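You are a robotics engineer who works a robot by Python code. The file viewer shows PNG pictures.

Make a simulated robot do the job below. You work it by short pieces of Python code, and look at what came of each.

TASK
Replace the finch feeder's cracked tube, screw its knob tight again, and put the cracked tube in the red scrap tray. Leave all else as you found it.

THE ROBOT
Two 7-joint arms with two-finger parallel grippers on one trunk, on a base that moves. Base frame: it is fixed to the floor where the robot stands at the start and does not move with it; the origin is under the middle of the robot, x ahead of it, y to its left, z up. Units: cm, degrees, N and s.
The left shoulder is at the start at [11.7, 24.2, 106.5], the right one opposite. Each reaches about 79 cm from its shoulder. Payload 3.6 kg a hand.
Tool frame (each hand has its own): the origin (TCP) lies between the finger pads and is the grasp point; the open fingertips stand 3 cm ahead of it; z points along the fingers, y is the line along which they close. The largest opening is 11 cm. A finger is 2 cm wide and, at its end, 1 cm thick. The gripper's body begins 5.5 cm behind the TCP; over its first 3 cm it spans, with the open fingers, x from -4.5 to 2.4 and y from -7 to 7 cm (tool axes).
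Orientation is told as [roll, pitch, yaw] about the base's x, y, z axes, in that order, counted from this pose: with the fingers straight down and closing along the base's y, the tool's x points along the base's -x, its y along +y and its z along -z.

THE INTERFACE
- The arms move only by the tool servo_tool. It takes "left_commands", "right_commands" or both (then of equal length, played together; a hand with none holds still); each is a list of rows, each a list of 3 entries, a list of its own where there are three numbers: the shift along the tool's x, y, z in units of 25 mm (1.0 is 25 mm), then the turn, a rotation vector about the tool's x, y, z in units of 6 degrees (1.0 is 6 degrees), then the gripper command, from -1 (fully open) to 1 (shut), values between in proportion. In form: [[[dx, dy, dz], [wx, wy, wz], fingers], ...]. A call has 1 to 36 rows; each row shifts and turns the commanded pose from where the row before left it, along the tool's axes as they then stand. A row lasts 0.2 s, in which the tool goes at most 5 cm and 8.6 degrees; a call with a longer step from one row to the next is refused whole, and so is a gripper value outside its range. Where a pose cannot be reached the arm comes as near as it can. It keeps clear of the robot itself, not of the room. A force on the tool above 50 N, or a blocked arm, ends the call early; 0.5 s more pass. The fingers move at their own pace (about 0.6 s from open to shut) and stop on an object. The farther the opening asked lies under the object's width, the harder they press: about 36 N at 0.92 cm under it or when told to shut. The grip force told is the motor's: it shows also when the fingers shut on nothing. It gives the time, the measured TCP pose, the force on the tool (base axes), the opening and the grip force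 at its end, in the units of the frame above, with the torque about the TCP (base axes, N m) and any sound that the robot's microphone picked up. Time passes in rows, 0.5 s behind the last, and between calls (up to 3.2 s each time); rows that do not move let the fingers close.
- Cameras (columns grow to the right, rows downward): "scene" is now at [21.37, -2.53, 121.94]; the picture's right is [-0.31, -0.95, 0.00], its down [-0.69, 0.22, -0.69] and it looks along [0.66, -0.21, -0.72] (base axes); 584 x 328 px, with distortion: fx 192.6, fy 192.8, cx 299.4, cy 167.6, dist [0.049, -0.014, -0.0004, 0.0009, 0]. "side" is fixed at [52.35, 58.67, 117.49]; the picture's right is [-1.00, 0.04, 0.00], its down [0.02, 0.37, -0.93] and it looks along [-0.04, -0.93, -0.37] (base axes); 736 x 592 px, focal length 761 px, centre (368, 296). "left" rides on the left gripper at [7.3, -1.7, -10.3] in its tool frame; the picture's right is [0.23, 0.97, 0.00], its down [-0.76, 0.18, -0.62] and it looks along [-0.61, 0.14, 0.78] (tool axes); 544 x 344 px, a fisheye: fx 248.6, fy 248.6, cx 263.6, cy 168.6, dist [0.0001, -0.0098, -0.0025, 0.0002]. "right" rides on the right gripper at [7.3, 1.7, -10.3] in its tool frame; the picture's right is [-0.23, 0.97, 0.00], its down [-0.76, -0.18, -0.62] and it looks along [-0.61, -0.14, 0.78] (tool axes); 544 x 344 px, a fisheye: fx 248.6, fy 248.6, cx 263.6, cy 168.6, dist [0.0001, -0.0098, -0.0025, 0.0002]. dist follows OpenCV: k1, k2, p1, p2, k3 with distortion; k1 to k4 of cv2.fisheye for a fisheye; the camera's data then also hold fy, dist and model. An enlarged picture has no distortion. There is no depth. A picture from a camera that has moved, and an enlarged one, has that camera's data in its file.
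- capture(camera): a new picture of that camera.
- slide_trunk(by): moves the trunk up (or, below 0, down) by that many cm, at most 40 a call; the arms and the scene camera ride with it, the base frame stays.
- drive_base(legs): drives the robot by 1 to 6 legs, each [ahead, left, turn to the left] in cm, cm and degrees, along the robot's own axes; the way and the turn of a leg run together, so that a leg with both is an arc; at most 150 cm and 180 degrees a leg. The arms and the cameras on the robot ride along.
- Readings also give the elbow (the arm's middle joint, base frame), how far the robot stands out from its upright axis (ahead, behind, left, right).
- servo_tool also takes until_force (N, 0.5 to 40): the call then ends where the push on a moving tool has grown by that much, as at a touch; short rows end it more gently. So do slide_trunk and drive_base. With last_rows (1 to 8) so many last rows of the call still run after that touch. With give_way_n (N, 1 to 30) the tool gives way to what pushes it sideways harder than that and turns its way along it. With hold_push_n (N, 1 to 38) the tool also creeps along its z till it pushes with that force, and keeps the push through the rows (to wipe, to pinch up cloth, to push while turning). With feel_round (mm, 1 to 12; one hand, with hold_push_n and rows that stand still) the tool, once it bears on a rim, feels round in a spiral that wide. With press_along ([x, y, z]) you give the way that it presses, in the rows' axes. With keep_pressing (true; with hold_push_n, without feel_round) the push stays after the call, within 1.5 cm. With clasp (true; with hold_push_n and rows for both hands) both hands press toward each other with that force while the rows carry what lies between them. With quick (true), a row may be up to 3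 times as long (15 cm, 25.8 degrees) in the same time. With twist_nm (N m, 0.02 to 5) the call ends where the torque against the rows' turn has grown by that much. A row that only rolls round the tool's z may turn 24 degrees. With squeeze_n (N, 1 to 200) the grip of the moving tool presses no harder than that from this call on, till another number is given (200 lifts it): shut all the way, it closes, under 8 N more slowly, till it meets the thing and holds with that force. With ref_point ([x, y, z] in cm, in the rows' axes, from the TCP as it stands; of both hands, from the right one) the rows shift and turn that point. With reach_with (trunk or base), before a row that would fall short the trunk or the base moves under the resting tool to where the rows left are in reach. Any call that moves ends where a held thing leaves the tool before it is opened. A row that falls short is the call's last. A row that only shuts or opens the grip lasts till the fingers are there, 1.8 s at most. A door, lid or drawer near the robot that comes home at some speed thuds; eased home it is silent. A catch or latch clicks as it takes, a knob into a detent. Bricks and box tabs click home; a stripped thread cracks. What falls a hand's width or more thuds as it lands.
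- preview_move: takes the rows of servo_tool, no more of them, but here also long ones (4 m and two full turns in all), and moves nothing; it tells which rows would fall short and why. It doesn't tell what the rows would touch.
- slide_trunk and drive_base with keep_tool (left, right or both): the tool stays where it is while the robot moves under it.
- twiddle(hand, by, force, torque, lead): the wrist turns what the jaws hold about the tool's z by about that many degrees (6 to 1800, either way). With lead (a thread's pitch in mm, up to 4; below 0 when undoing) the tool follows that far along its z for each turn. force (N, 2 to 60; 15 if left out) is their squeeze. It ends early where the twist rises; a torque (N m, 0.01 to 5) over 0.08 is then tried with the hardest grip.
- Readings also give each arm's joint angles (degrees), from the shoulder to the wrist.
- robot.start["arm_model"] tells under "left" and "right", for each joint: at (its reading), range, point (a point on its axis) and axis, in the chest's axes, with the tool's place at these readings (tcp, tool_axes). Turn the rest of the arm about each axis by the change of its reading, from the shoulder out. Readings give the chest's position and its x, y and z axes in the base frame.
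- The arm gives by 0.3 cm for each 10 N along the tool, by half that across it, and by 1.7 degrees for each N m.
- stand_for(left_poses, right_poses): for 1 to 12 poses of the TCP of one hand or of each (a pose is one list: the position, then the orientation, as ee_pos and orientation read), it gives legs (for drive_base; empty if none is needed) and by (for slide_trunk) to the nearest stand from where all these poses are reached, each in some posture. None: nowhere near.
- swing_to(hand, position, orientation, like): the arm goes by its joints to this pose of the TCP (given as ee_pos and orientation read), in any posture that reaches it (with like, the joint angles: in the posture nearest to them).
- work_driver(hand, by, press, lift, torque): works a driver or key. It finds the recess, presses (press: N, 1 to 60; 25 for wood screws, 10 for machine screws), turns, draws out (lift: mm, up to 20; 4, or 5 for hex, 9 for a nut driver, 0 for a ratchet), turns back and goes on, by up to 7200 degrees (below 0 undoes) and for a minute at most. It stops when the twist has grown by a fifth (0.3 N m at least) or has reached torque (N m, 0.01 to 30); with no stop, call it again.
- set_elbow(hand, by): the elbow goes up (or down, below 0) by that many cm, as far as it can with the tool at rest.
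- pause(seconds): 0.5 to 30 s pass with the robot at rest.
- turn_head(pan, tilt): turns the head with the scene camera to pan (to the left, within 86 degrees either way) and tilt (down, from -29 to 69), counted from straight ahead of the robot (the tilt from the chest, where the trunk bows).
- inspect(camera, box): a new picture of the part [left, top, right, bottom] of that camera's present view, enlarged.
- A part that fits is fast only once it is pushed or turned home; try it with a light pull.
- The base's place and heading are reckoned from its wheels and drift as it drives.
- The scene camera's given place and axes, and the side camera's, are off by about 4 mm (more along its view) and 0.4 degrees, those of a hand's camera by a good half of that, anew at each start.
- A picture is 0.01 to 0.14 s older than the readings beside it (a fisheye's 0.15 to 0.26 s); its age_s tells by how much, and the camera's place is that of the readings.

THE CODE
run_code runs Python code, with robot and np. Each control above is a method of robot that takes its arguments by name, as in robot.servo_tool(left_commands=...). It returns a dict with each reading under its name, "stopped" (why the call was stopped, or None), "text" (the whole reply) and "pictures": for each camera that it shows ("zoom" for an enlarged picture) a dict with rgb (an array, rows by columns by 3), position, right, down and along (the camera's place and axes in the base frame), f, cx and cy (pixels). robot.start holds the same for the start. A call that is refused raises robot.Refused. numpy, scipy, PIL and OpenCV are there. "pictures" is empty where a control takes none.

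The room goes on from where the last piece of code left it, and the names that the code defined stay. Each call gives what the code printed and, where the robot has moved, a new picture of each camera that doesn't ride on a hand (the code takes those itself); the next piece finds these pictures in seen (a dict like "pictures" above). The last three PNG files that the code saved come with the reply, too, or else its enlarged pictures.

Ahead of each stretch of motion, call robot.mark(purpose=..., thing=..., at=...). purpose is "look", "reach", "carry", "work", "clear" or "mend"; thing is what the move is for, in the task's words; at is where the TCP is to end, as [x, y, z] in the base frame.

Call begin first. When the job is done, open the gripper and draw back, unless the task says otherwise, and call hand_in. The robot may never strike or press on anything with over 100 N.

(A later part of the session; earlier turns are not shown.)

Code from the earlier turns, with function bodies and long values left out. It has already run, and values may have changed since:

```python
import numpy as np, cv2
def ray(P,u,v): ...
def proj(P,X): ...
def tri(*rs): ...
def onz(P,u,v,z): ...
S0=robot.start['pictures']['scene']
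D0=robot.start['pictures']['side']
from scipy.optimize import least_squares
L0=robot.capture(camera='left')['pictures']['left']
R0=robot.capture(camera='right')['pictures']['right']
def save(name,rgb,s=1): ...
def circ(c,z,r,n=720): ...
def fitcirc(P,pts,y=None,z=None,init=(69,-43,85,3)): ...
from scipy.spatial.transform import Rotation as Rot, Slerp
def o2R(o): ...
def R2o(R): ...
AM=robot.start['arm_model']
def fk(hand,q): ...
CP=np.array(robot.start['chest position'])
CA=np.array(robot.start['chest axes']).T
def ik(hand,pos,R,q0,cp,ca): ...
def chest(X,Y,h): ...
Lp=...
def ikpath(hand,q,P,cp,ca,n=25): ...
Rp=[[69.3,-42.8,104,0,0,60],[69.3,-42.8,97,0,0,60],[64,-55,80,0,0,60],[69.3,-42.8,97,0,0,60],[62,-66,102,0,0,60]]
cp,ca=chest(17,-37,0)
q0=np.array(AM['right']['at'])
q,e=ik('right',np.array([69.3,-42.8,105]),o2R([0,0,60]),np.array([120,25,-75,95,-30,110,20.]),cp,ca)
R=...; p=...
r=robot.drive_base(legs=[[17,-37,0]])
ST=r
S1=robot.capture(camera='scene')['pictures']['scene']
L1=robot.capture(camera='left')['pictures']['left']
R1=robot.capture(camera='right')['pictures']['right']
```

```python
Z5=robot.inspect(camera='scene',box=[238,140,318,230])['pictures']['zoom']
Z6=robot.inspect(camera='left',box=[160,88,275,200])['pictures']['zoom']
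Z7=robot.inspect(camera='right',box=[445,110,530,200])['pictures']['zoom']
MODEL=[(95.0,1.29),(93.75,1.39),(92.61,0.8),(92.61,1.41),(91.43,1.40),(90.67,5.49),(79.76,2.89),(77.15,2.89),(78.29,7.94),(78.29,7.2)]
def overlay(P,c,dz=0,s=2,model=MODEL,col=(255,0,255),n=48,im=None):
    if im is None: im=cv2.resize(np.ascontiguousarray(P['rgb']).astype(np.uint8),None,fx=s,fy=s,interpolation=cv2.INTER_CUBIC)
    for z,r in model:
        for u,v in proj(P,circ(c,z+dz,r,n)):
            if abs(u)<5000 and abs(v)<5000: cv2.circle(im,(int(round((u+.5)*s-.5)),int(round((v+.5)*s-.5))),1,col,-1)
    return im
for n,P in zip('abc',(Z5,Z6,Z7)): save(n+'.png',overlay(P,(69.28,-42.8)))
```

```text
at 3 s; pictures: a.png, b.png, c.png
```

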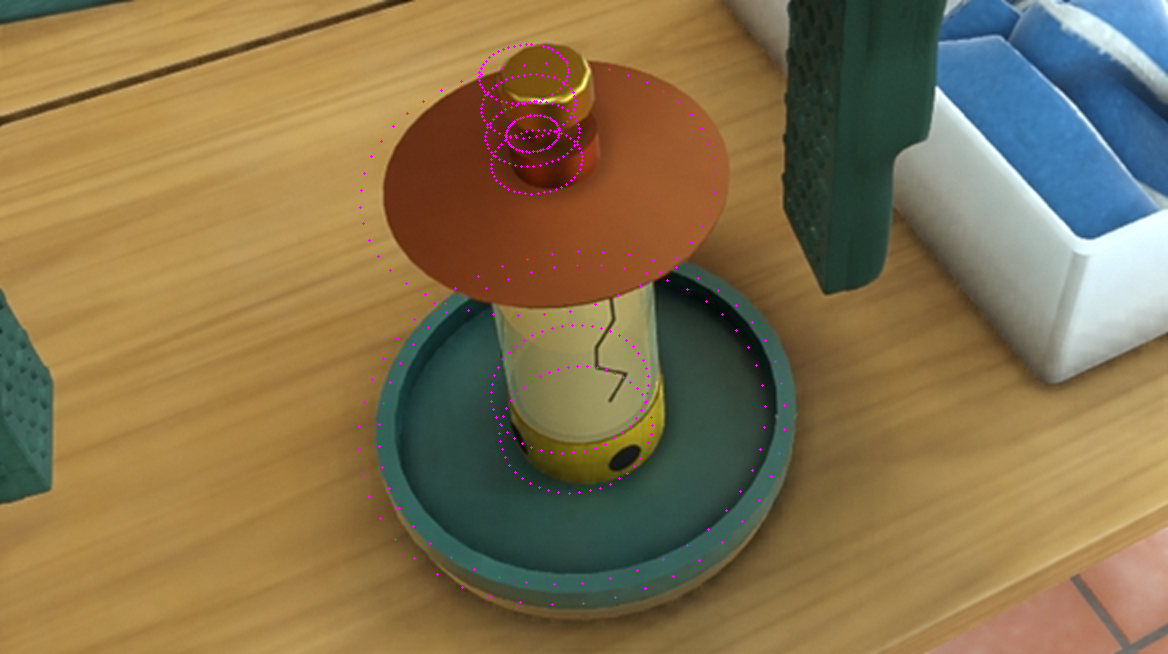

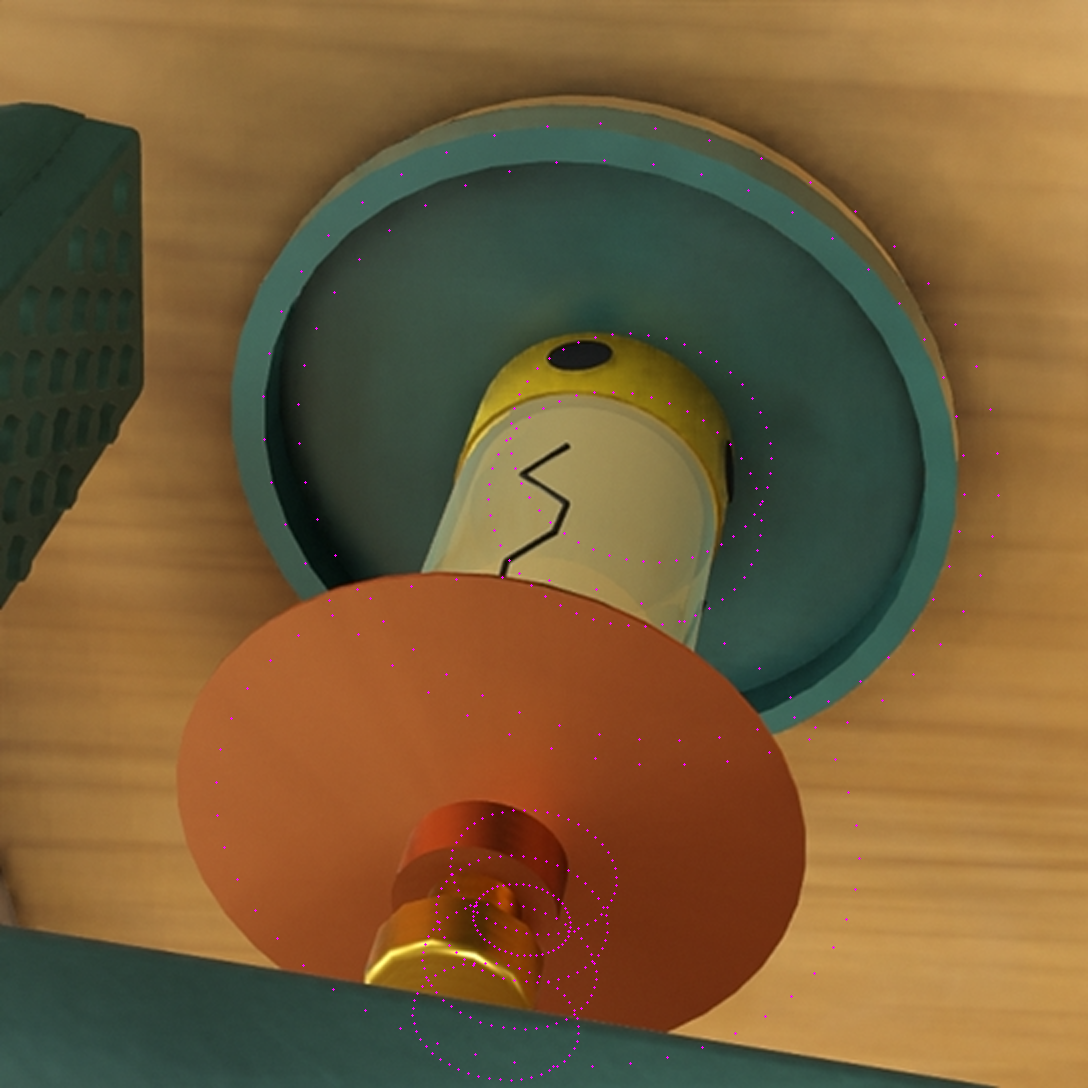

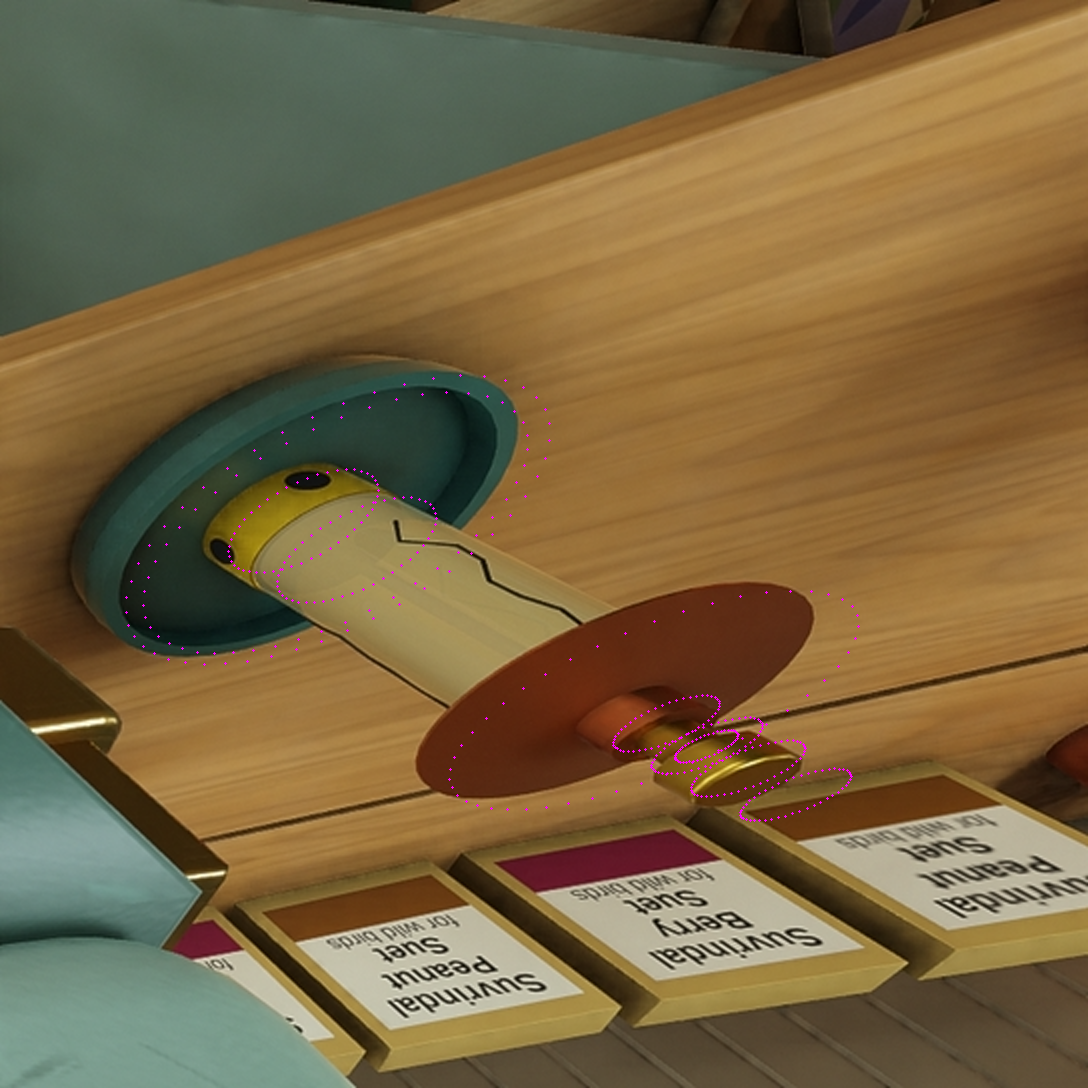

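```python
def h(pts,s=2): return [((u+.5)/s-.5,(v+.5)/s-.5) for u,v in pts]
OBS={'scene':(Z5,[((90.62,5.49),h([(384,190),(400,238),(470,293),(550,308),(640,286),(710,229),(730,170),(700,104),(640,69),(430,110)])),
  ((78.29,7.2),h([(395,430),(420,500),(500,560),(570,573),(680,546),(755,477),(777,410),(750,325),(690,280),(420,350)])),
  ((77.15,2.89),h([(585,484),(540,472),(640,465)]))]),
 'left':(Z6,[((90.62,5.49),h([(177,770),(215,668),(320,593),(460,573),(600,601),(740,691),(805,840),(770,955),(690,1022),(220,903)])),
  ((78.29,7.2),h([(264,410),(320,268),(430,186),(560,161),(700,188),(850,298),(925,470),(890,606),(790,698),(290,530)])),
  ((77.15,2.89),h([(595,332),(520,355),(690,368)]))]),
 'right':(Z7,[((90.62,5.49),h([(416,762),(450,703),(520,652),(610,608),(745,582),(813,620),(770,690),(620,776),(490,798)])),
  ((78.29,7.2),h([(120,600),(180,643),(260,630),(497,432),(435,386),(300,416),(180,500)]))])}
def mres(c,P,obs):
    return [np.hypot(*(onz(P,u,v,z+c[2])[:2]-c[:2]))-r for (z,r),pts in obs for u,v in pts]
for k,(P,obs) in OBS.items():
    s=least_squares(mres,[69,-43,0],args=(P,obs));print(k,s.x,np.std(s.fun))
s=least_squares(lambda c:sum([mres(c,*OBS[k]) for k in OBS],[]),[69,-43,0]);print('all',s.x,np.std(s.fun))
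Z8=robot.inspect(camera='side',box=[290,10,430,120])['pictures']['zoom']
def pose(r,hand): return np.array(r[hand+'_ee_pos'],float),o2R(r[hand+'_orientation'])
def fingerpts(r,hand):
    p,R=pose(r,hand);w=r[hand+'_gripper_width']/2
    return np.array([p+R@np.array([x,s*(w+t),3]) for s in(-1,1) for x in(-1,1) for t in(0,1)])
def dots(P,X,s=2,im=None,col=(255,0,255)):
    if im is None: im=cv2.resize(np.ascontiguousarray(P['rgb']).astype(np.uint8),None,fx=s,fy=s,interpolation=cv2.INTER_CUBIC)
    for u,v in proj(P,X):
        if abs(u)<5000 and abs(v)<5000: cv2.circle(im,(int(round((u+.5)*s-.5)),int(round((v+.5)*s-.5))),2,col,-1)
    return im
save('a.png',dots(Z8,np.vstack([fingerpts(ST,'left'),fingerpts(ST,'right')])))
save('b.png',np.vstack([dots(L1,fingerpts(ST,'left')),dots(R1,fingerpts(ST,'right'))]))
```

```text
scene [ 69.8  -43.48  -0.45] 0.058183944452526656
left [ 69.75 -43.63  -0.54] 0.03171884441660405
right [ 68.78 -43.84  -0.28] 0.26408020407821275
all [ 69.6  -43.52  -0.56] 0.2789370318397251
at 3 s; pictures: a.png, b.png
```

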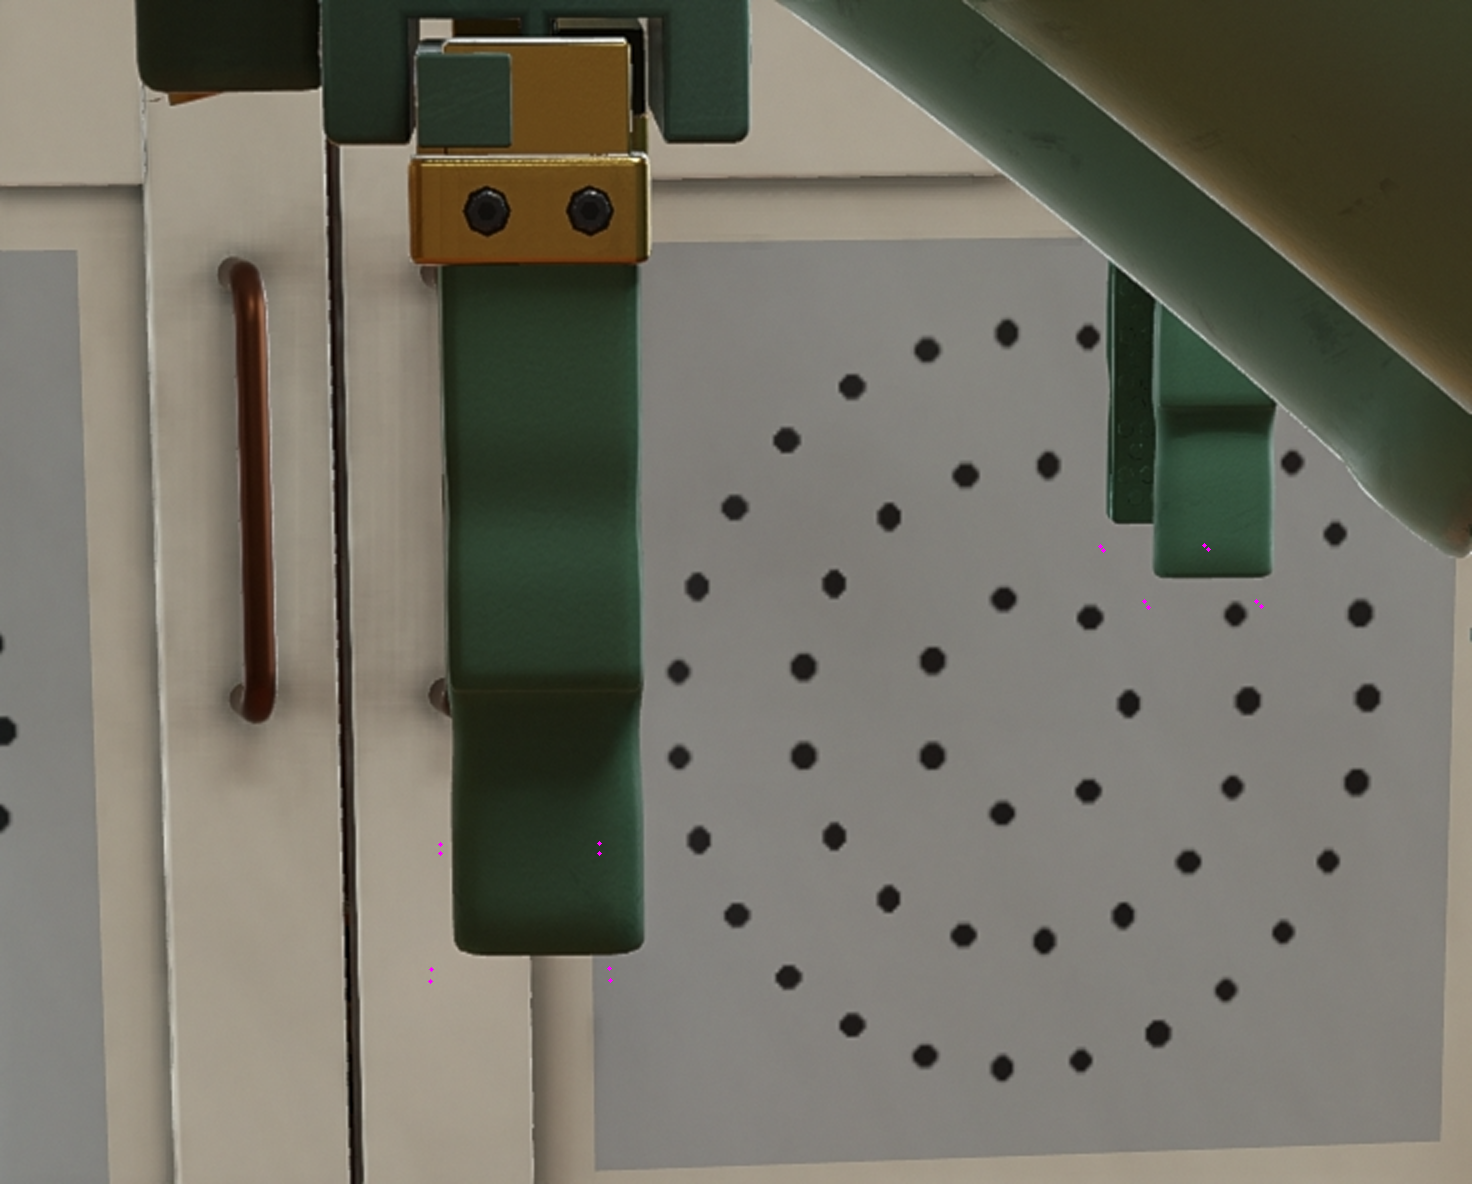

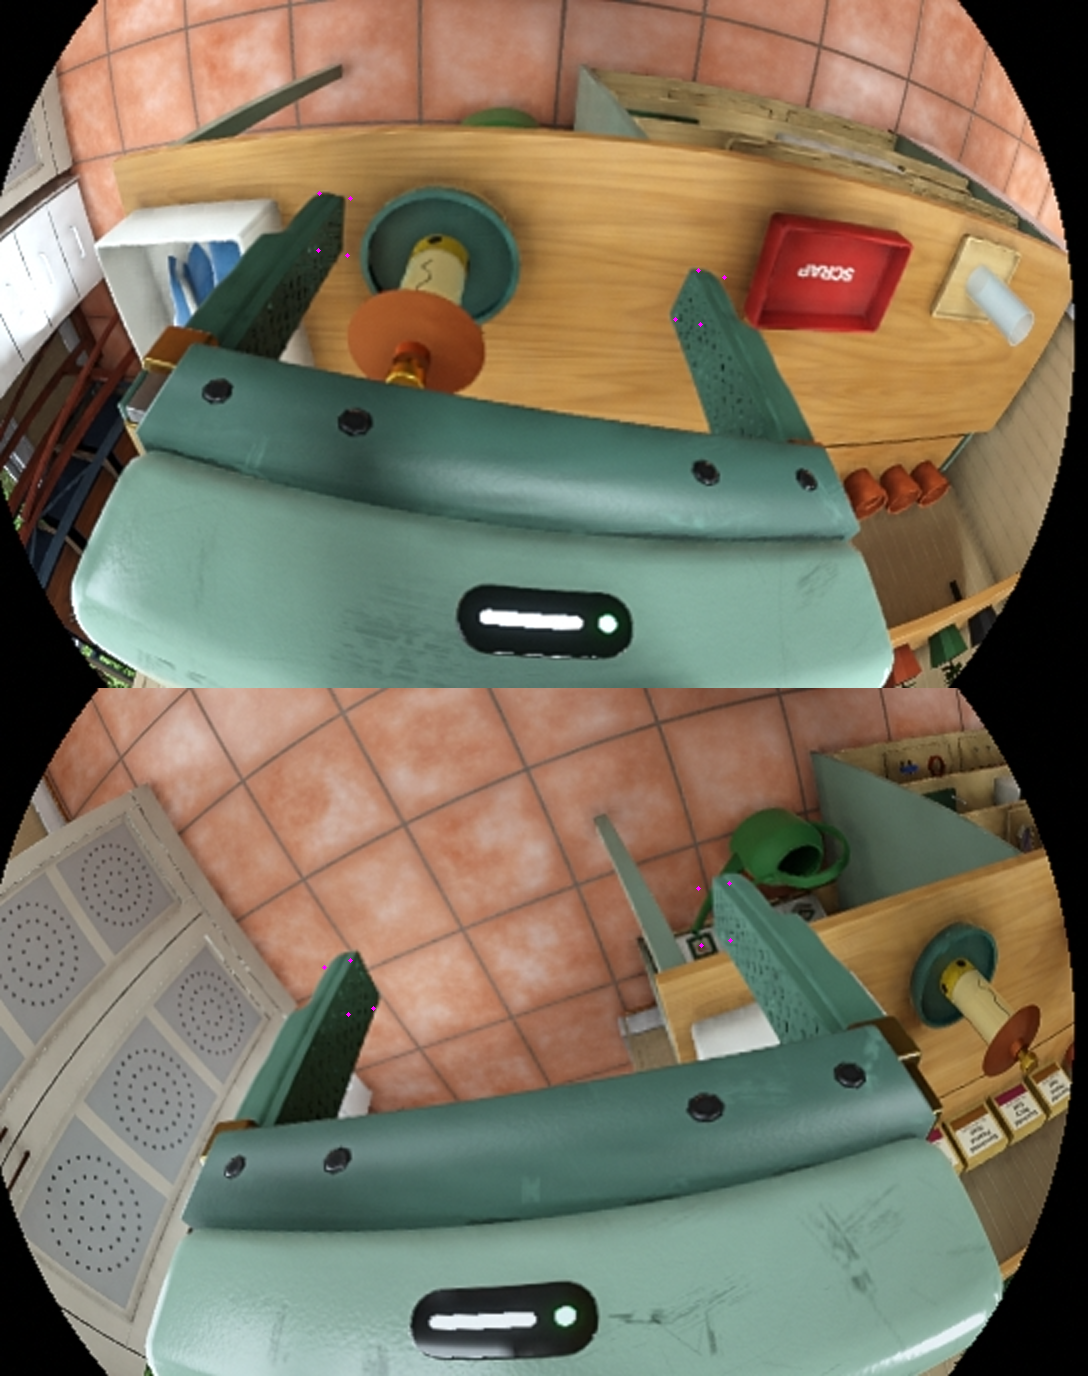

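```python
FZ={}
for k,(cam,box) in {'La':('left',[110,85,190,165]),'Lb':('left',[320,125,400,205]),'Ra':('right',[125,122,205,202]),'Rb':('right',[345,83,425,163])}.items():
    FZ[k]=robot.inspect(camera=cam,box=box)['pictures']['zoom']
print([FZ[k]['rgb'].shape for k in FZ])
def fingerlines(r,hand,hw=1.05):
    p,R=pose(r,hand);w=r[hand+'_gripper_width']/2
    return np.array([p+R@np.array([x,s*w,z]) for s in(-1,1) for x in(-hw,hw) for z in np.arange(-4,3.01,.25)]+[p+R@np.array([x,s*w,3]) for s in(-1,1) for x in np.linspace(-hw,hw,9)])
save('a.png',np.hstack([dots(FZ[k],fingerlines(ST,'left'),1) for k in('La','Lb')]))
save('b.png',np.hstack([dots(FZ[k],fingerlines(ST,'right'),1) for k in('Ra','Rb')]))
def blob(P,u,v,w=12):
    g=P['rgb'].astype(float).mean(2)[v-w:v+w+1,u-w:u+w+1];c=P['rgb'].astype(float)[v-w:v+w+1,u-w:u+w+1]
    m=((c[...,1]-c[...,0])<0.5*np.median(c[...,1]-c[...,0])).astype(np.uint8)
    n,lab,st,cen=cv2.connectedComponentsWithStats(m);i=lab[w,w]
    return cen[i]+[u-w,v-w],st[i,4]
SL=[blob(L1,*p) for p in[(108,195),(177,211),(353,236),(403,240)]];SR=[blob(R1,*p) for p in[(117,239),(169,236),(353,210),(425,193)]]
print(SL,SR)
```

```text
[(544, 544, 3), (544, 544, 3), (544, 544, 3), (544, 544, 3)]
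[(array([108.54, 195.02]), np.int32(129)), (array([177.22, 210.46]), np.int32(175)), (array([352.46, 235.85]), np.int32(107)), (array([402.79, 239.21]), np.int32(71))] [(array([117.07, 238.62]), np.int32(68)), (array([168.09, 235.58]), np.int32(117)), (array([352.34, 209.39]), np.int32(191)), (array([424.23, 193.19]), np.int32(139))]
at 3 s; pictures: a.png, b.png
```

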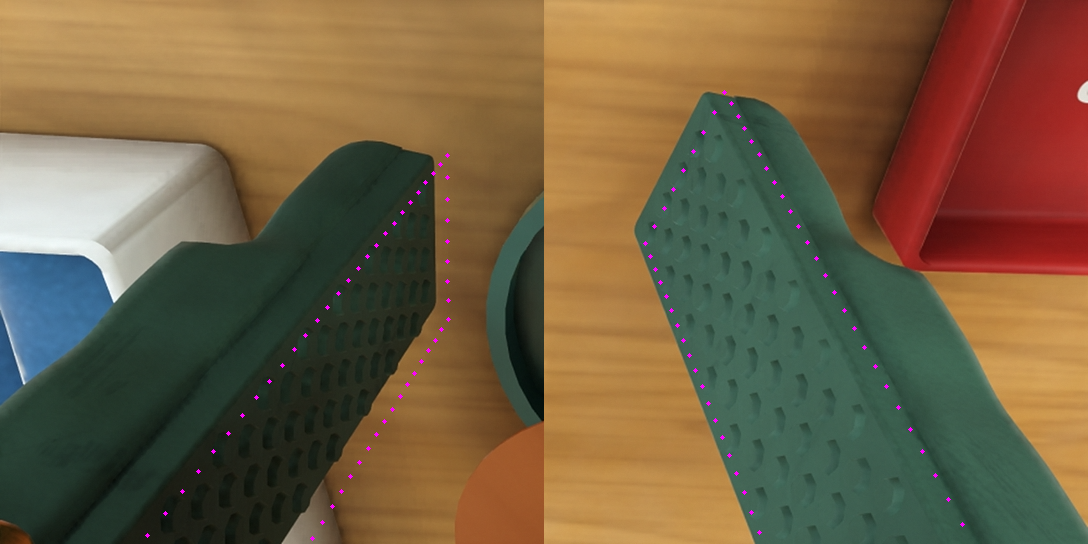

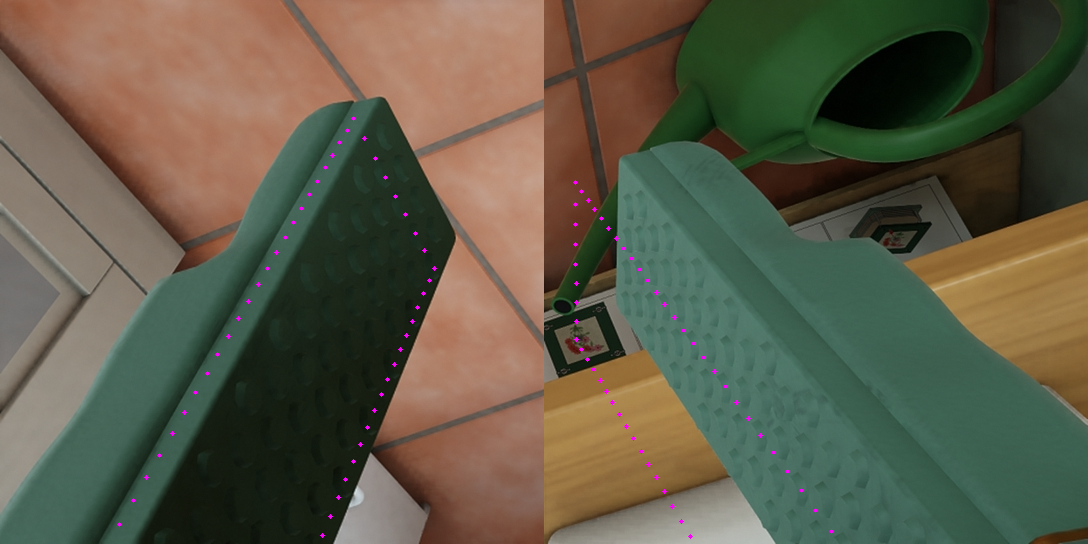

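```python
def camR(P): return np.stack([P['right'],P['down'],P['along']],1)
NOM={'left':(np.array([7.3,-1.7,-10.3]),np.array([[0.23,0.97,0],[-0.76,0.18,-0.62],[-0.61,0.14,0.78]]).T),'right':(np.array([7.3,1.7,-10.3]),np.array([[-0.23,0.97,0],[-0.76,-0.18,-0.62],[-0.61,-0.14,0.78]]).T)}
for hand,PP in(('left',((L0,robot.start),(L1,ST))),('right',((R0,robot.start),(R1,ST)))):
    for P,r in PP:
        p,R=pose(r,hand);print(hand,R.T@(P['position']-p),np.degrees(Rot.from_matrix(R.T@camR(P)@Rot.from_matrix(NOM[hand][1]).as_matrix().T).as_rotvec()))
        with np.printoptions(precision=3): print((R.T@camR(P)).T.ravel())
FC={'La':[(434,156),(436,304)],'Lb':[(706-544,91),(634-544,231)],'Ra':[(384,96),(456,238)],'Rb':[(619-544,156),(616-544,303)]}
for k in FC:
    hand='left' if k[0]=='L' else 'right';p,R=pose(ST,hand);s=-1 if k[1]=='a' else 1
    for uv in FC[k]:
        o,d=ray(FZ[k],*uv);o=R.T@(o-p);d=R.T@d
        print(k,'at z=3',o+d*(3-o[2])/d[2],'dir',np.round(d*100,2))
print(robot.capture(camera='left').keys())
```

```text
left [  7.22  -1.69 -10.37] [-0.18  0.12  0.13]
[ 0.227  0.974 -0.002 -0.762  0.177 -0.623 -0.606  0.143  0.782]
left [  7.36  -1.55 -10.28] [0.02 0.05 0.15]
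[ 0.227  0.974  0.002 -0.761  0.179 -0.623 -0.607  0.14   0.782]
right [  7.25   1.66 -10.28] [ 0.05  0.3  -0.17]
[-0.226  0.974  0.    -0.764 -0.177 -0.62  -0.604 -0.141  0.785]
right [  7.35   1.85 -10.21] [ 0.14 -0.01 -0.19]
[-0.226  0.974  0.001 -0.761 -0.176 -0.624 -0.608 -0.142  0.781]
La at z=3 [ 1.01 -5.64  3.  ] dir [-41.54 -26.76  86.94]
La at z=3 [-0.87 -5.64  3.  ] dir [-50.96 -25.31  82.23]
Lb at z=3 [1.01 5.31 3.  ] dir [-39.08  42.26  81.78]
Lb at z=3 [-0.91  5.31  3.  ] dir [-48.41  40.17  77.73]
Ra at z=3 [ 1.23 -5.06  3.  ] dir [-37.98 -42.9   81.96]
Ra at z=3 [-0.71 -5.07  3.  ] dir [-47.52 -40.87  77.92]
Rb at z=3 [1.25 6.   3.  ] dir [-40.29  27.41  87.33]
Rb at z=3 [-0.65  6.    3.  ] dir [-50.02  25.93  82.62]
dict_keys(['stopped', 'text', 'taken', 'pictures'])
at 3 s; pictures: none, as the robot has not moved
```

```python
with np.printoptions(precision=4):
    for P in (L0,L1,R0,R1,S0,S1): print(P['position'],P['right'],P['along'])
    print(np.linalg.norm(L0['position']-R0['position']),np.linalg.norm(L1['position']-R1['position']))
    print(np.linalg.norm(L0['position']-S0['position']),np.linalg.norm(L1['position']-S1['position']))
def lookat(sy):
    pos=np.array([7.3,sy*1.7,-10.3]);rt=np.array([-sy*0.2268,0.9739,0]);al=np.array([-0.6065,-sy*0.1412,0.7824]);al/=np.linalg.norm(al);rt-=al*(rt@al);rt/=np.linalg.norm(rt)
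    return pos,np.stack([rt,np.cross(al,rt),al],1)
NOM={'left':lookat(-1),'right':lookat(1)}
FULL={'left':L1,'right':R1}
def camdir(P,full,u,v): return camR(full).T@ray(P,u,v)[1]
MOUNT={}
for hand,S in(('left',SL),('right',SR)):
    t0,Rm=NOM[hand]
    for c,_ in S:
        d=Rm@camdir(FULL[hand],FULL[hand],*c);print(hand,'screw',t0+d*(2.45-t0[0])/d[0])
    def res(x):
        t=t0+x[:3];R=Rot.from_rotvec(np.radians(x[3:6])).as_matrix()@Rm;out=list(x[:3]/0.25)+list(x[3:6]/0.25)+[(x[6]-0.95)/0.1]
        for k in FC:
            if k[0].lower()!=hand[0]: continue
            for uv,sx in zip(FC[k],(1,-1)):
                d=R@camdir(FZ[k],FULL[hand],*uv);X=np.array([sx*x[6],(-1 if k[1]=='a' else 1)*5.5,3])-t
                out+=list((X-d*(X@d))/0.02)
        return out
    s=least_squares(res,np.r_[np.zeros(6),.95]);print(hand,s.x,s.cost)
    MOUNT[hand]=(t0+s.x[:3],Rot.from_rotvec(np.radians(s.x[3:6])).as_matrix()@Rm)
    for c,_ in S:
        t,R=MOUNT[hand];d=R@camdir(FULL[hand],FULL[hand],*c);print(hand,'screw',t+d*(2.45-t[0])/d[0])
```

```text
[ 27.47  -4.02 118.99] [-0.2288  0.9734 -0.002 ] [ 0.6072  0.1411 -0.7819]
[ 44.29 -40.45 118.92] [-0.2182  0.9759 -0.0019] [ 0.6084  0.1345 -0.7821]
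[ 15.63 -56.22 117.99] [ 0.2264  0.974  -0.0017] [ 0.6052 -0.1419 -0.7833]
[ 31.78 -92.49 118.04] [ 0.2362  0.9717 -0.001 ] [ 0.6052 -0.1479 -0.7823]
[ 21.37  -2.53 121.94] [-0.3093 -0.951   0.    ] [ 0.6562 -0.2135 -0.7238]
[ 38.1  -38.92 121.93] [-0.3189 -0.9478 -0.0003] [ 0.6539 -0.2197 -0.724 ]
53.53527435252387 53.52976835369269
6.9377662111085865 7.051035384962978
left screw [ 2.45 -4.74 -6.34]
left screw [ 2.45 -2.78 -6.35]
left screw [ 2.45  2.01 -6.36]
left screw [ 2.45  3.98 -6.36]
left [ 0.02  0.27 -0.04  0.01 -0.   -0.13  0.96] 1.2006737679286197
left screw [ 2.45 -4.47 -6.38]
left screw [ 2.45 -2.51 -6.38]
left screw [ 2.45  2.3  -6.38]
left screw [ 2.45  4.29 -6.37]
right screw [ 2.45 -4.34 -6.32]
right screw [ 2.45 -2.25 -6.33]
right screw [ 2.45  2.85 -6.33]
right screw [ 2.45  4.93 -6.33]
right [-0.29 -0.32  0.16 -0.01 -0.03  0.11  0.95] 2.1663477330974
right screw [ 2.45 -4.32 -6.39]
right screw [ 2.45 -2.34 -6.41]
right screw [ 2.45  2.45 -6.42]
right screw [ 2.45  4.4  -6.42]
at 3 s; pictures: none, as the robot has not moved
```

```python
def resj(x):
    out=[(x[12]-.95)/.1,(x[13]-2.45)/.1]
    for j,(hand,S) in enumerate((('left',SL),('right',SR))):
        t0,Rm=NOM[hand];y=x[6*j:6*j+6];t=t0+y[:3];R=Rot.from_rotvec(np.radians(y[3:6])).as_matrix()@Rm;out+=list(y/0.25)
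        for k in FC:
            if k[0].lower()!=hand[0]: continue
            for uv,sx in zip(FC[k],(1,-1)):
                d=R@camdir(FZ[k],FULL[hand],*uv);X=np.array([sx*x[12],(-1 if k[1]=='a' else 1)*5.5,3])-t;out+=list((X-d*(X@d))/0.02)
        for (c,_),yy in zip(S,(-x[15],-x[14],x[14],x[15])):
            d=R@camdir(FULL[hand],FULL[hand],*c);X=np.array([x[13],yy,x[16]])-t;out+=list((X-d*(X@d))/0.02)
    return out
s=least_squares(resj,np.r_[np.zeros(12),.95,2.45,2.4,4.4,-6.4]);print(s.x,s.cost)
DM={'left':s.x[:6],'right':s.x[6:12]}
def fixcam(P,hand,r=None):
    r=r or ST;_,R=pose(r,hand);Q=dict(P);dR=R@Rot.from_rotvec(np.radians(DM[hand][3:])).as_matrix()@R.T
    Q['position']=P['position']+R@DM[hand][:3]
    for k in('right','down','along'): Q[k]=dR@P[k]
    return Q
def campose(P,hand):
    t0,Rm=NOM[hand];R=Rot.from_matrix(camR(P)@Rm.T).as_matrix();return P['position']-R@t0,R
for k in('left','right'):
    P,obs=OBS[k];P=fixcam(P,k)
    if k=='right': obs=obs[:1]
    s=least_squares(mres,[69,-43,0],args=(P,obs));print(k,s.x,np.std(s.fun))
from scipy.interpolate import PchipInterpolator, CubicSpline
def w2g(w): return float(np.clip(1-2*w/11.0,-1,1))
GRIP={'left':-1.,'right':-1.}
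def densify(p0,R0,g0,wps,blend=4.0):
    # wps: (pos, orientation or None, grip or None); corners are rounded
    P=[np.array(p0,float)];Rs=[R0];G=[g0]
    for w in wps:
        P.append(np.array(w[0],float));Rs.append(Rs[-1] if w[1] is None else (o2R(w[1]) if np.ndim(w[1])==1 else w[1]));G.append(G[-1] if w[2] is None else w[2])
    L=[0]
    for i in range(1,len(P)):
        a=np.degrees(Rot.from_matrix(Rs[i-1].T@Rs[i]).magnitude());L.append(L[-1]+max(np.linalg.norm(P[i]-P[i-1]),a*0.55,1e-3))
    L=np.array(L);P=np.array(P);sl=Slerp(L,Rot.from_matrix(Rs))
    def lin(s): return np.array([np.interp(s,L,P[:,k]) for k in range(3)])
    def f(s):
        s=min(max(s,0),L[-1]);p=lin(s)
        for i in range(1,len(L)-1):
            b=min(blend,.5*(L[i]-L[i-1]),.5*(L[i+1]-L[i]))
            if abs(s-L[i])<b:
                t=(s-L[i]+b)/(2*b);p=(1-t)**2*lin(L[i]-b)+2*t*(1-t)*P[i]+t*t*lin(L[i]+b)
        return p,sl(s).as_matrix(),float(np.interp(s,L,G))
    return f,L[-1]
def profile(n):
    v=np.minimum(np.minimum(np.arange(n)+.6,n-np.arange(n)-.5)/2.5,1);return np.r_[0,np.cumsum(v)]/v.sum()
def nrows(L,v):
    n=2
    while np.diff(profile(n)).max()*L>v: n+=1
    return n
def plan(moves,v=4.2,blend=4.0,n=None,start=None):
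    F={h_:densify(*(start[h_] if start and h_ in start else pose(ST,h_)),GRIP[h_],w,blend) for h_,w in moves.items()}
    n=n or max(nrows(L,v) for f,L in F.values());out={}
    for h_,(f,L) in F.items():
        S=[f(s*L) for s in profile(n)];rows=[]
        for (pa,Ra,_),(pb,Rb,g) in zip(S[:-1],S[1:]):
            rows.append([(Ra.T@(pb-pa)/2.5).tolist(),(np.degrees(Rot.from_matrix(Ra.T@Rb).as_rotvec())/6).tolist(),g])
        out[h_+'_commands']=rows
    return out
def show(r,hands=('left','right')):
    print('stopped:',r['stopped'],'t',r.get('time_s'))
    for h_ in hands: print(' ',h_,*[r.get(h_+'_'+k) for k in('ee_pos','orientation')],'F',r.get(h_+'_contact_force'),'M',r.get(h_+'_moment'),'w',r.get(h_+'_gripper_width'),'gf',r.get(h_+'_gripper_force'),'q',r.get(h_+'_joint angles'))
    std=('time_s','left_','right_','trunk travel','robot x','stands out','chest','head pan')
    for l in r['text'].splitlines():
        if not l.startswith(std): print('  |',l)
def upd(r):
    global ST
    ST={**ST,**r};return r
def run(cmd,**kw):
    r=robot.servo_tool(**cmd,**kw);upd(r)
    for k,rows in cmd.items(): GRIP[k.split('_')[0]]=rows[-1][2]
    show(r,[k.split('_')[0] for k in cmd]);return r
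C=np.array([69.77,-43.45]);TZ=75.0
def steady_pose(yaw,tilt,d,z):
    R=o2R([0,-tilt,yaw]);u=np.array([np.cos(np.radians(yaw)),np.sin(np.radians(yaw))])
    edge=np.r_[C-d*u,z]   # lowest edge of the fingertips (tool x=+1, z=3)
    return edge-R@np.array([1,0,3.]),R
p,R=steady_pose(-50,25,5.6,77.8);print(p)
cmd=plan({'left':[(p+[-2,2.5,7],R,w2g(9)),(p+[0,0,1.],R,None)]})
print(len(cmd['left_commands']),robot.preview_move(**cmd)['text'])
cmd=plan({'right':[([69.8,-43.5,105],[0,0,50],w2g(5))]})
print(len(cmd['right_commands']),robot.preview_move(**cmd)['text'])
```

```text
[ 0.03  0.36 -0.06  0.26 -0.02  0.02 -0.26 -0.33  0.17 -0.02 -0.15  0.07
  0.96  2.31  2.48  4.51 -6.27] 6.243293593404604
left [ 69.73 -43.45  -0.46] 0.031591052673118646
right [ 68.15 -45.7    0.48] 0.22040707698695963
[ 65.94 -38.88  80.94]
12 every row is in reach
17 right hand would fall short: row 7, 8, 9, 10, 11, 12, 13, 14, 15, 16, 17 (row 7: joint 2, 6 at its end (1 is at the shoulder); short by 0.6 cm and 0.0 degrees; another posture of the arm reaches the last pose; with reach_with the robot looks for a place from which the rows are in reach)
at 3 s; pictures: scene, side
```

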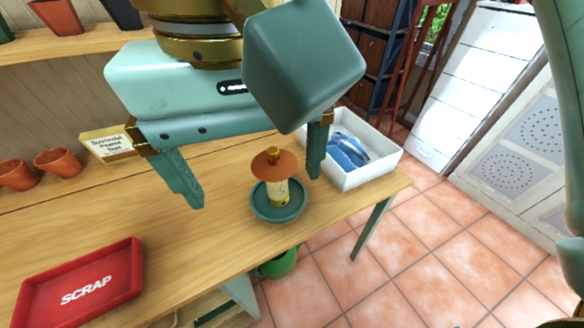

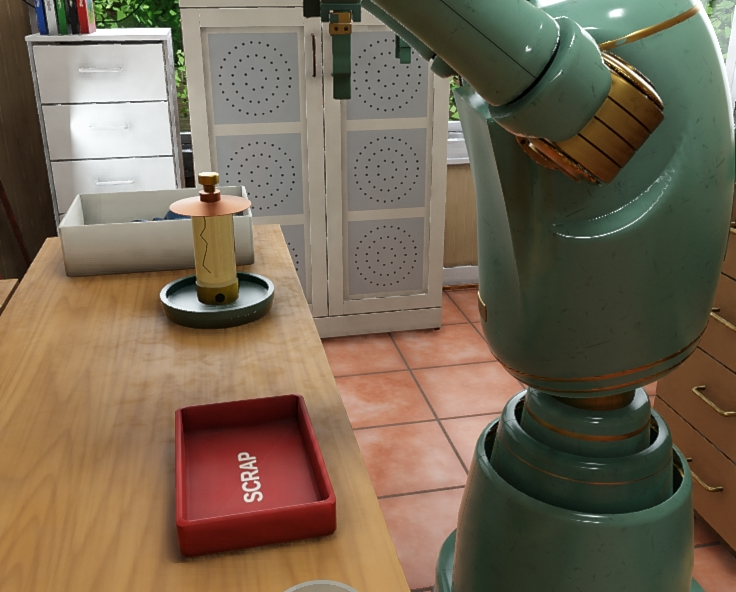

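```python
def boxpts(lo,hi,st=0.7):
    g=[np.linspace(a,b,max(2,int((b-a)/st)+1)) for a,b in zip(lo,hi)];return np.stack(np.meshgrid(*g),-1).reshape(-1,3)
def handpts(hand,w):
    sy=-1 if hand=='left' else 1
    return np.vstack([boxpts([-4.6,-7,-8.5],[2.5,7,-5.5]),boxpts([-4.8,-7.5,-19],[4.5,7.5,-8.5]),boxpts([5,sy*1.7-3,-17],[12,sy*1.7+3,-8.5])]),np.vstack([boxpts([-1.1,w/2,-5.5],[1.1,w/2+1.2,3]),boxpts([-1.1,-w/2-1.2,-5.5],[1.1,-w/2,3])])
def dcyl(X,c,r,z0,z1):
    a=np.hypot(X[:,0]-c[0],X[:,1]-c[1])-r;b=np.maximum(z0-X[:,2],X[:,2]-z1)
    return (np.hypot(np.maximum(a,0),np.maximum(b,0))+np.minimum(np.maximum(a,b),0)).min()
def clearance(hand,wps,cyls,blend=4.0):
    f,L=densify(*pose(ST,hand),GRIP[hand],wps,blend);out=[]
    for s in np.linspace(0,L,50):
        p,R,g=f(s);X=np.vstack(handpts(hand,(1-g)*5.5))@R.T+p;out.append([dcyl(X,*c) for c in cyls])
    return np.min(out,0)
C=np.array([69.75,-43.45])
pS,RS=steady_pose(-50,40,5.7,77.8);print(pS)
wps=[(pS+[-2.5,3,7],RS,w2g(9)),(pS+[0,0,0.7],RS,None)]
cl=clearance('left',wps,[(C,5.5,90.1,91),(C,2.9,76,90),(C,1.4,90,94.5)]);print(cl)
cmd=plan({'left':wps});t=robot.preview_move(**cmd)['text'];print(t)
if cl.min()>1.2 and 'every row' in t:
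    robot.mark(purpose='reach',thing="finch feeder's dish, to hold it still",at=pS.tolist())
    r=run(cmd);print(r['left_elbow'],r['chest position'],r['pictures'].keys())
    L2=robot.capture(camera='left')['pictures']['left']
    Z=robot.inspect(camera='side',box=[145,160,345,335])['pictures']['zoom']
    save('a.png',overlay(fixcam(L2,'left'),C,-0.48,n=100));save('b.png',Z['rgb'])
```

```text
[ 65.34 -38.19  80.74]
[1.98 3.18 5.65]
every row is in reach
stopped: None t 6.1
  left [65.21, -38.01, 81.37] [0.0, -40.1, -50.0] F [-0.4, 0.4, 0.0] M [0.0, -0.05, -0.02] w 8.99 gf 0.0 q [73.7, 27.6, -77.6, 120.8, 62.3, -82.3, 63.8]
  | left joints allow a turn about the tool's z of: [310.0, -140.0]
[53.65, -0.31, 91.69] [26.58, -36.22, 106.98] dict_keys([])
at 6 s; pictures: scene, side, a.png, b.png
```

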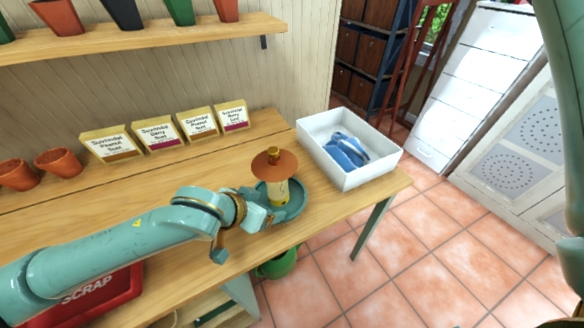

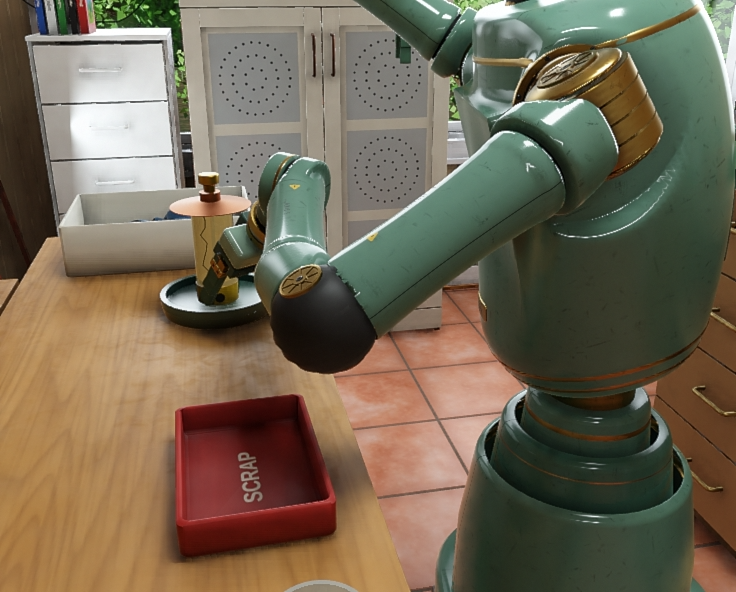

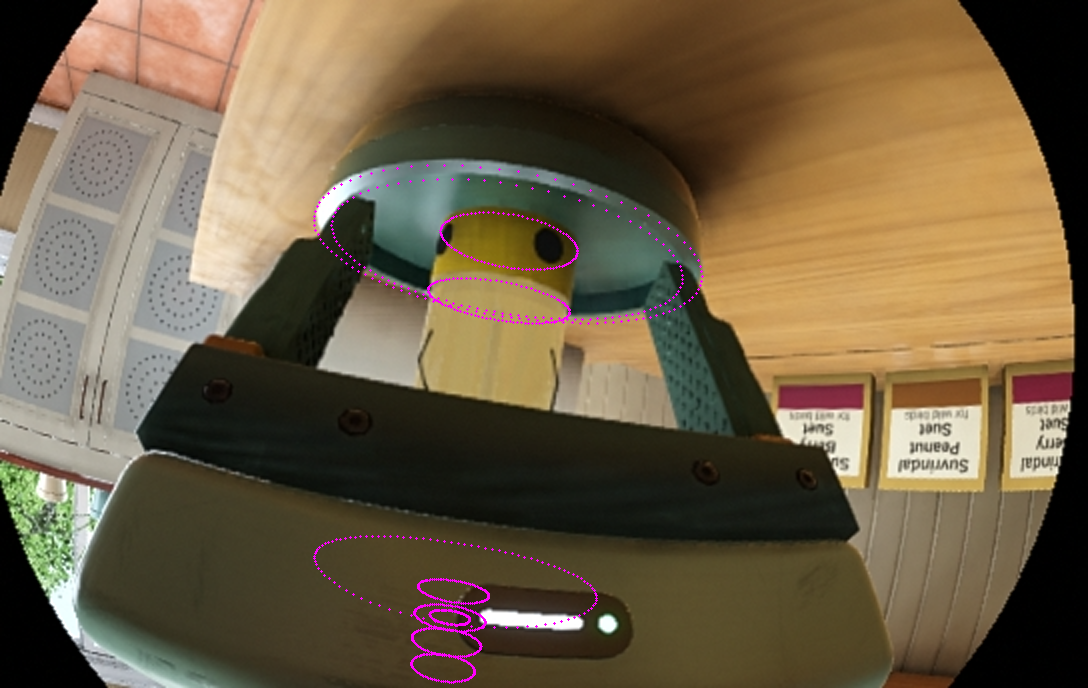

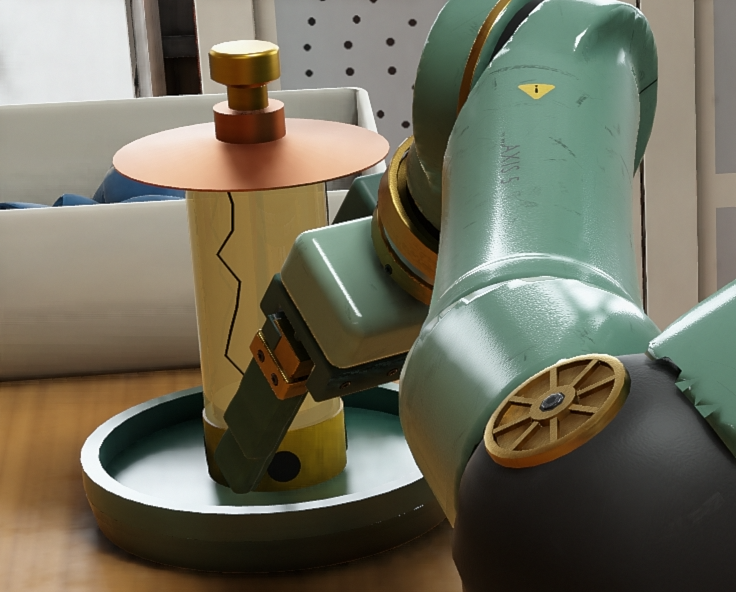

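```python
def still(hand,n,g=None): return {hand+'_commands':[[[0,0,0],[0,0,0],GRIP[hand] if g is None else g] for _ in range(n)]}
p,R=pose(ST,'left')
robot.mark(purpose='work',thing="finch feeder's dish, hold it down",at=pS.tolist())
r=run(still('left',4),hold_push_n=14,keep_pressing=True,press_along=(R.T@[0,0,-1.]).tolist())
cp=np.array(ST['chest position']);ca=np.array(ST['chest axes']).T
q0=np.array(ST['right_joint angles'])
for yaw,seed in((50,[129,19,-89,86,154,-123,67]),(90,[140,17,-105,86,-90,107,118]),(120,[140,17,-105,86,-90,107,90])):
    q,e=ik('right',np.array([69.75,-43.45,104]),o2R([0,0,yaw]),np.array(seed,float),cp,ca);print(yaw,q,e)
    for s in np.linspace(0,1,7):
        p,R,pts=fk('right',q0+(q-q0)*s);print('   ',cp+ca@p,(ca@R)[:,2])
```

```text
stopped: None t 7.3
  left [65.15, -38.07, 80.73] [0.0, -41.0, -50.0] F [1.4, 0.2, 14.5] M [-0.24, -0.06, 0.04] w 8.99 gf 0.0 q [72.3, 28.0, -77.7, 120.5, 60.0, -80.4, 62.8]
  | left joints allow a turn about the tool's z of: [310.0, -150.0]
50 [ 125.82   19.66  -87.79   85.69  152.13 -124.61   61.11] 7.841556114426284e-05
    [ 38.9  -94.27 107.74] [ 0.  0. -1.]
    [  27.2  -100.35  126.85] [-0.45 -0.68 -0.58]
    [ 23.48 -87.82 152.85] [-0.71 -0.6   0.37]
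    [ 34.05 -58.9  164.86] [-0.45  0.26  0.86]
    [ 52.47 -34.47 151.31] [0.07 0.94 0.33]
    [ 65.72 -30.68 124.52] [ 0.25  0.76 -0.61]
    [ 69.75 -43.45 104.  ] [ 0. -0. -1.]
90 [ 139.21   18.03 -106.98   85.74  -91.63  106.21  117.96] 1.6202036703203792e-05
    [ 38.9  -94.27 107.74] [ 0.  0. -1.]
    [ 26.64 -88.97 122.24] [-0.4  -0.15 -0.9 ]
    [ 21.05 -73.62 134.02] [-0.7  -0.04 -0.72]
    [ 25.12 -53.77 137.86] [-0.75  0.24 -0.62]
    [ 38.03 -37.98 131.74] [-0.56  0.45 -0.7 ]
    [ 55.05 -33.72 118.33] [-0.24  0.39 -0.89]
    [ 69.75 -43.45 104.  ] [ 0.  0. -1.]
120 [ 139.22   18.02 -107.     85.73  -91.62  106.2    87.96] 3.086493641773609e-05
    [ 38.9  -94.27 107.74] [ 0.  0. -1.]
    [ 26.64 -88.97 122.25] [-0.4  -0.15 -0.9 ]
    [ 21.05 -73.62 134.02] [-0.7  -0.04 -0.72]
    [ 25.12 -53.77 137.86] [-0.75  0.24 -0.62]
    [ 38.03 -37.97 131.74] [-0.56  0.45 -0.7 ]
    [ 55.05 -33.72 118.33] [-0.24  0.39 -0.89]
    [ 69.75 -43.45 104.  ] [ 0.  0. -1.]
at 7 s; pictures: scene, side
```

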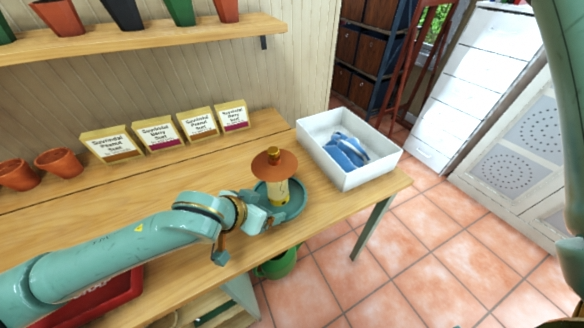

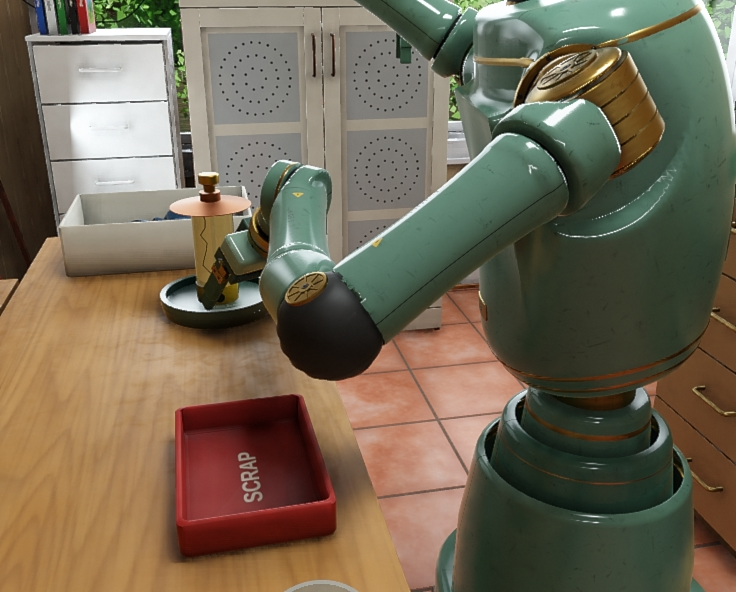

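```python
q=np.array([139,18,-107,86,-92,106,118.]);ok=True
for P in([69.75,-43.45,96.4,0,0,90],[65,-56,99,0,0,70],[65,-56,79.2,0,0,70],[65,-56,98,0,0,70],[69.75,-43.45,94.2,0,0,90],[72,-68,100,0,0,90]):
    q,e=ikpath('right',q,P,cp,ca,12);print(P,q.round(0),round(e,2));ok&=e<.1
if ok:
    robot.mark(purpose='reach',thing="feeder's knob",at=[69.75,-43.45,96.2])
    try:
        r=upd(robot.swing_to(hand='right',position=[69.75,-43.45,104],orientation=[0,0,90],like=[139,18,-107,86,-92,106,118]));show(r)
        R2=robot.capture(camera='right')['pictures']['right']
        save('a.png',overlay(fixcam(R2,'right'),C,-0.55,n=60))
    except robot.Refused as e: print('refused',e)
```

```text
[69.75, -43.45, 96.4, 0, 0, 90] [ 131.   20. -108.   92.  -95.   97.  127.] 0.0
[65, -56, 99, 0, 0, 70] [ 140.   43. -112.  111.  -97.  102.  139.] 0.0
[65, -56, 79.2, 0, 0, 70] [ 116.   42. -119.  113. -113.   79.  156.] 0.0
[65, -56, 98, 0, 0, 70] [ 139.   43. -112.  111.  -98.  100.  141.] 0.0
[69.75, -43.45, 94.2, 0, 0, 90] [ 129.   20. -109.   93.  -97.   94.  129.] 0.0
[72, -68, 100, 0, 0, 90] [ 143.   48. -122.   91. -100.  106.   91.] 0.0
stopped: None t 12.5
  left [65.15, -38.07, 80.73] [0.0, -40.9, -50.1] F [-0.7, 2.0, 12.1] M [-0.17, -0.03, 0.03] w 8.99 gf 0.2 q [72.4, 27.9, -77.7, 120.4, 60.2, -80.7, 62.9]
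  right [69.8, -43.5, 103.87] [0.4, 0.3, 90.0] F [0.4, 0.1, 0.3] M [0.01, -0.04, 0.0] w 11.02 gf 0.0 q [138.7, 18.0, -106.4, 85.7, -92.4, 107.2, 117.8]
at 12 s; pictures: scene, side, a.png
```

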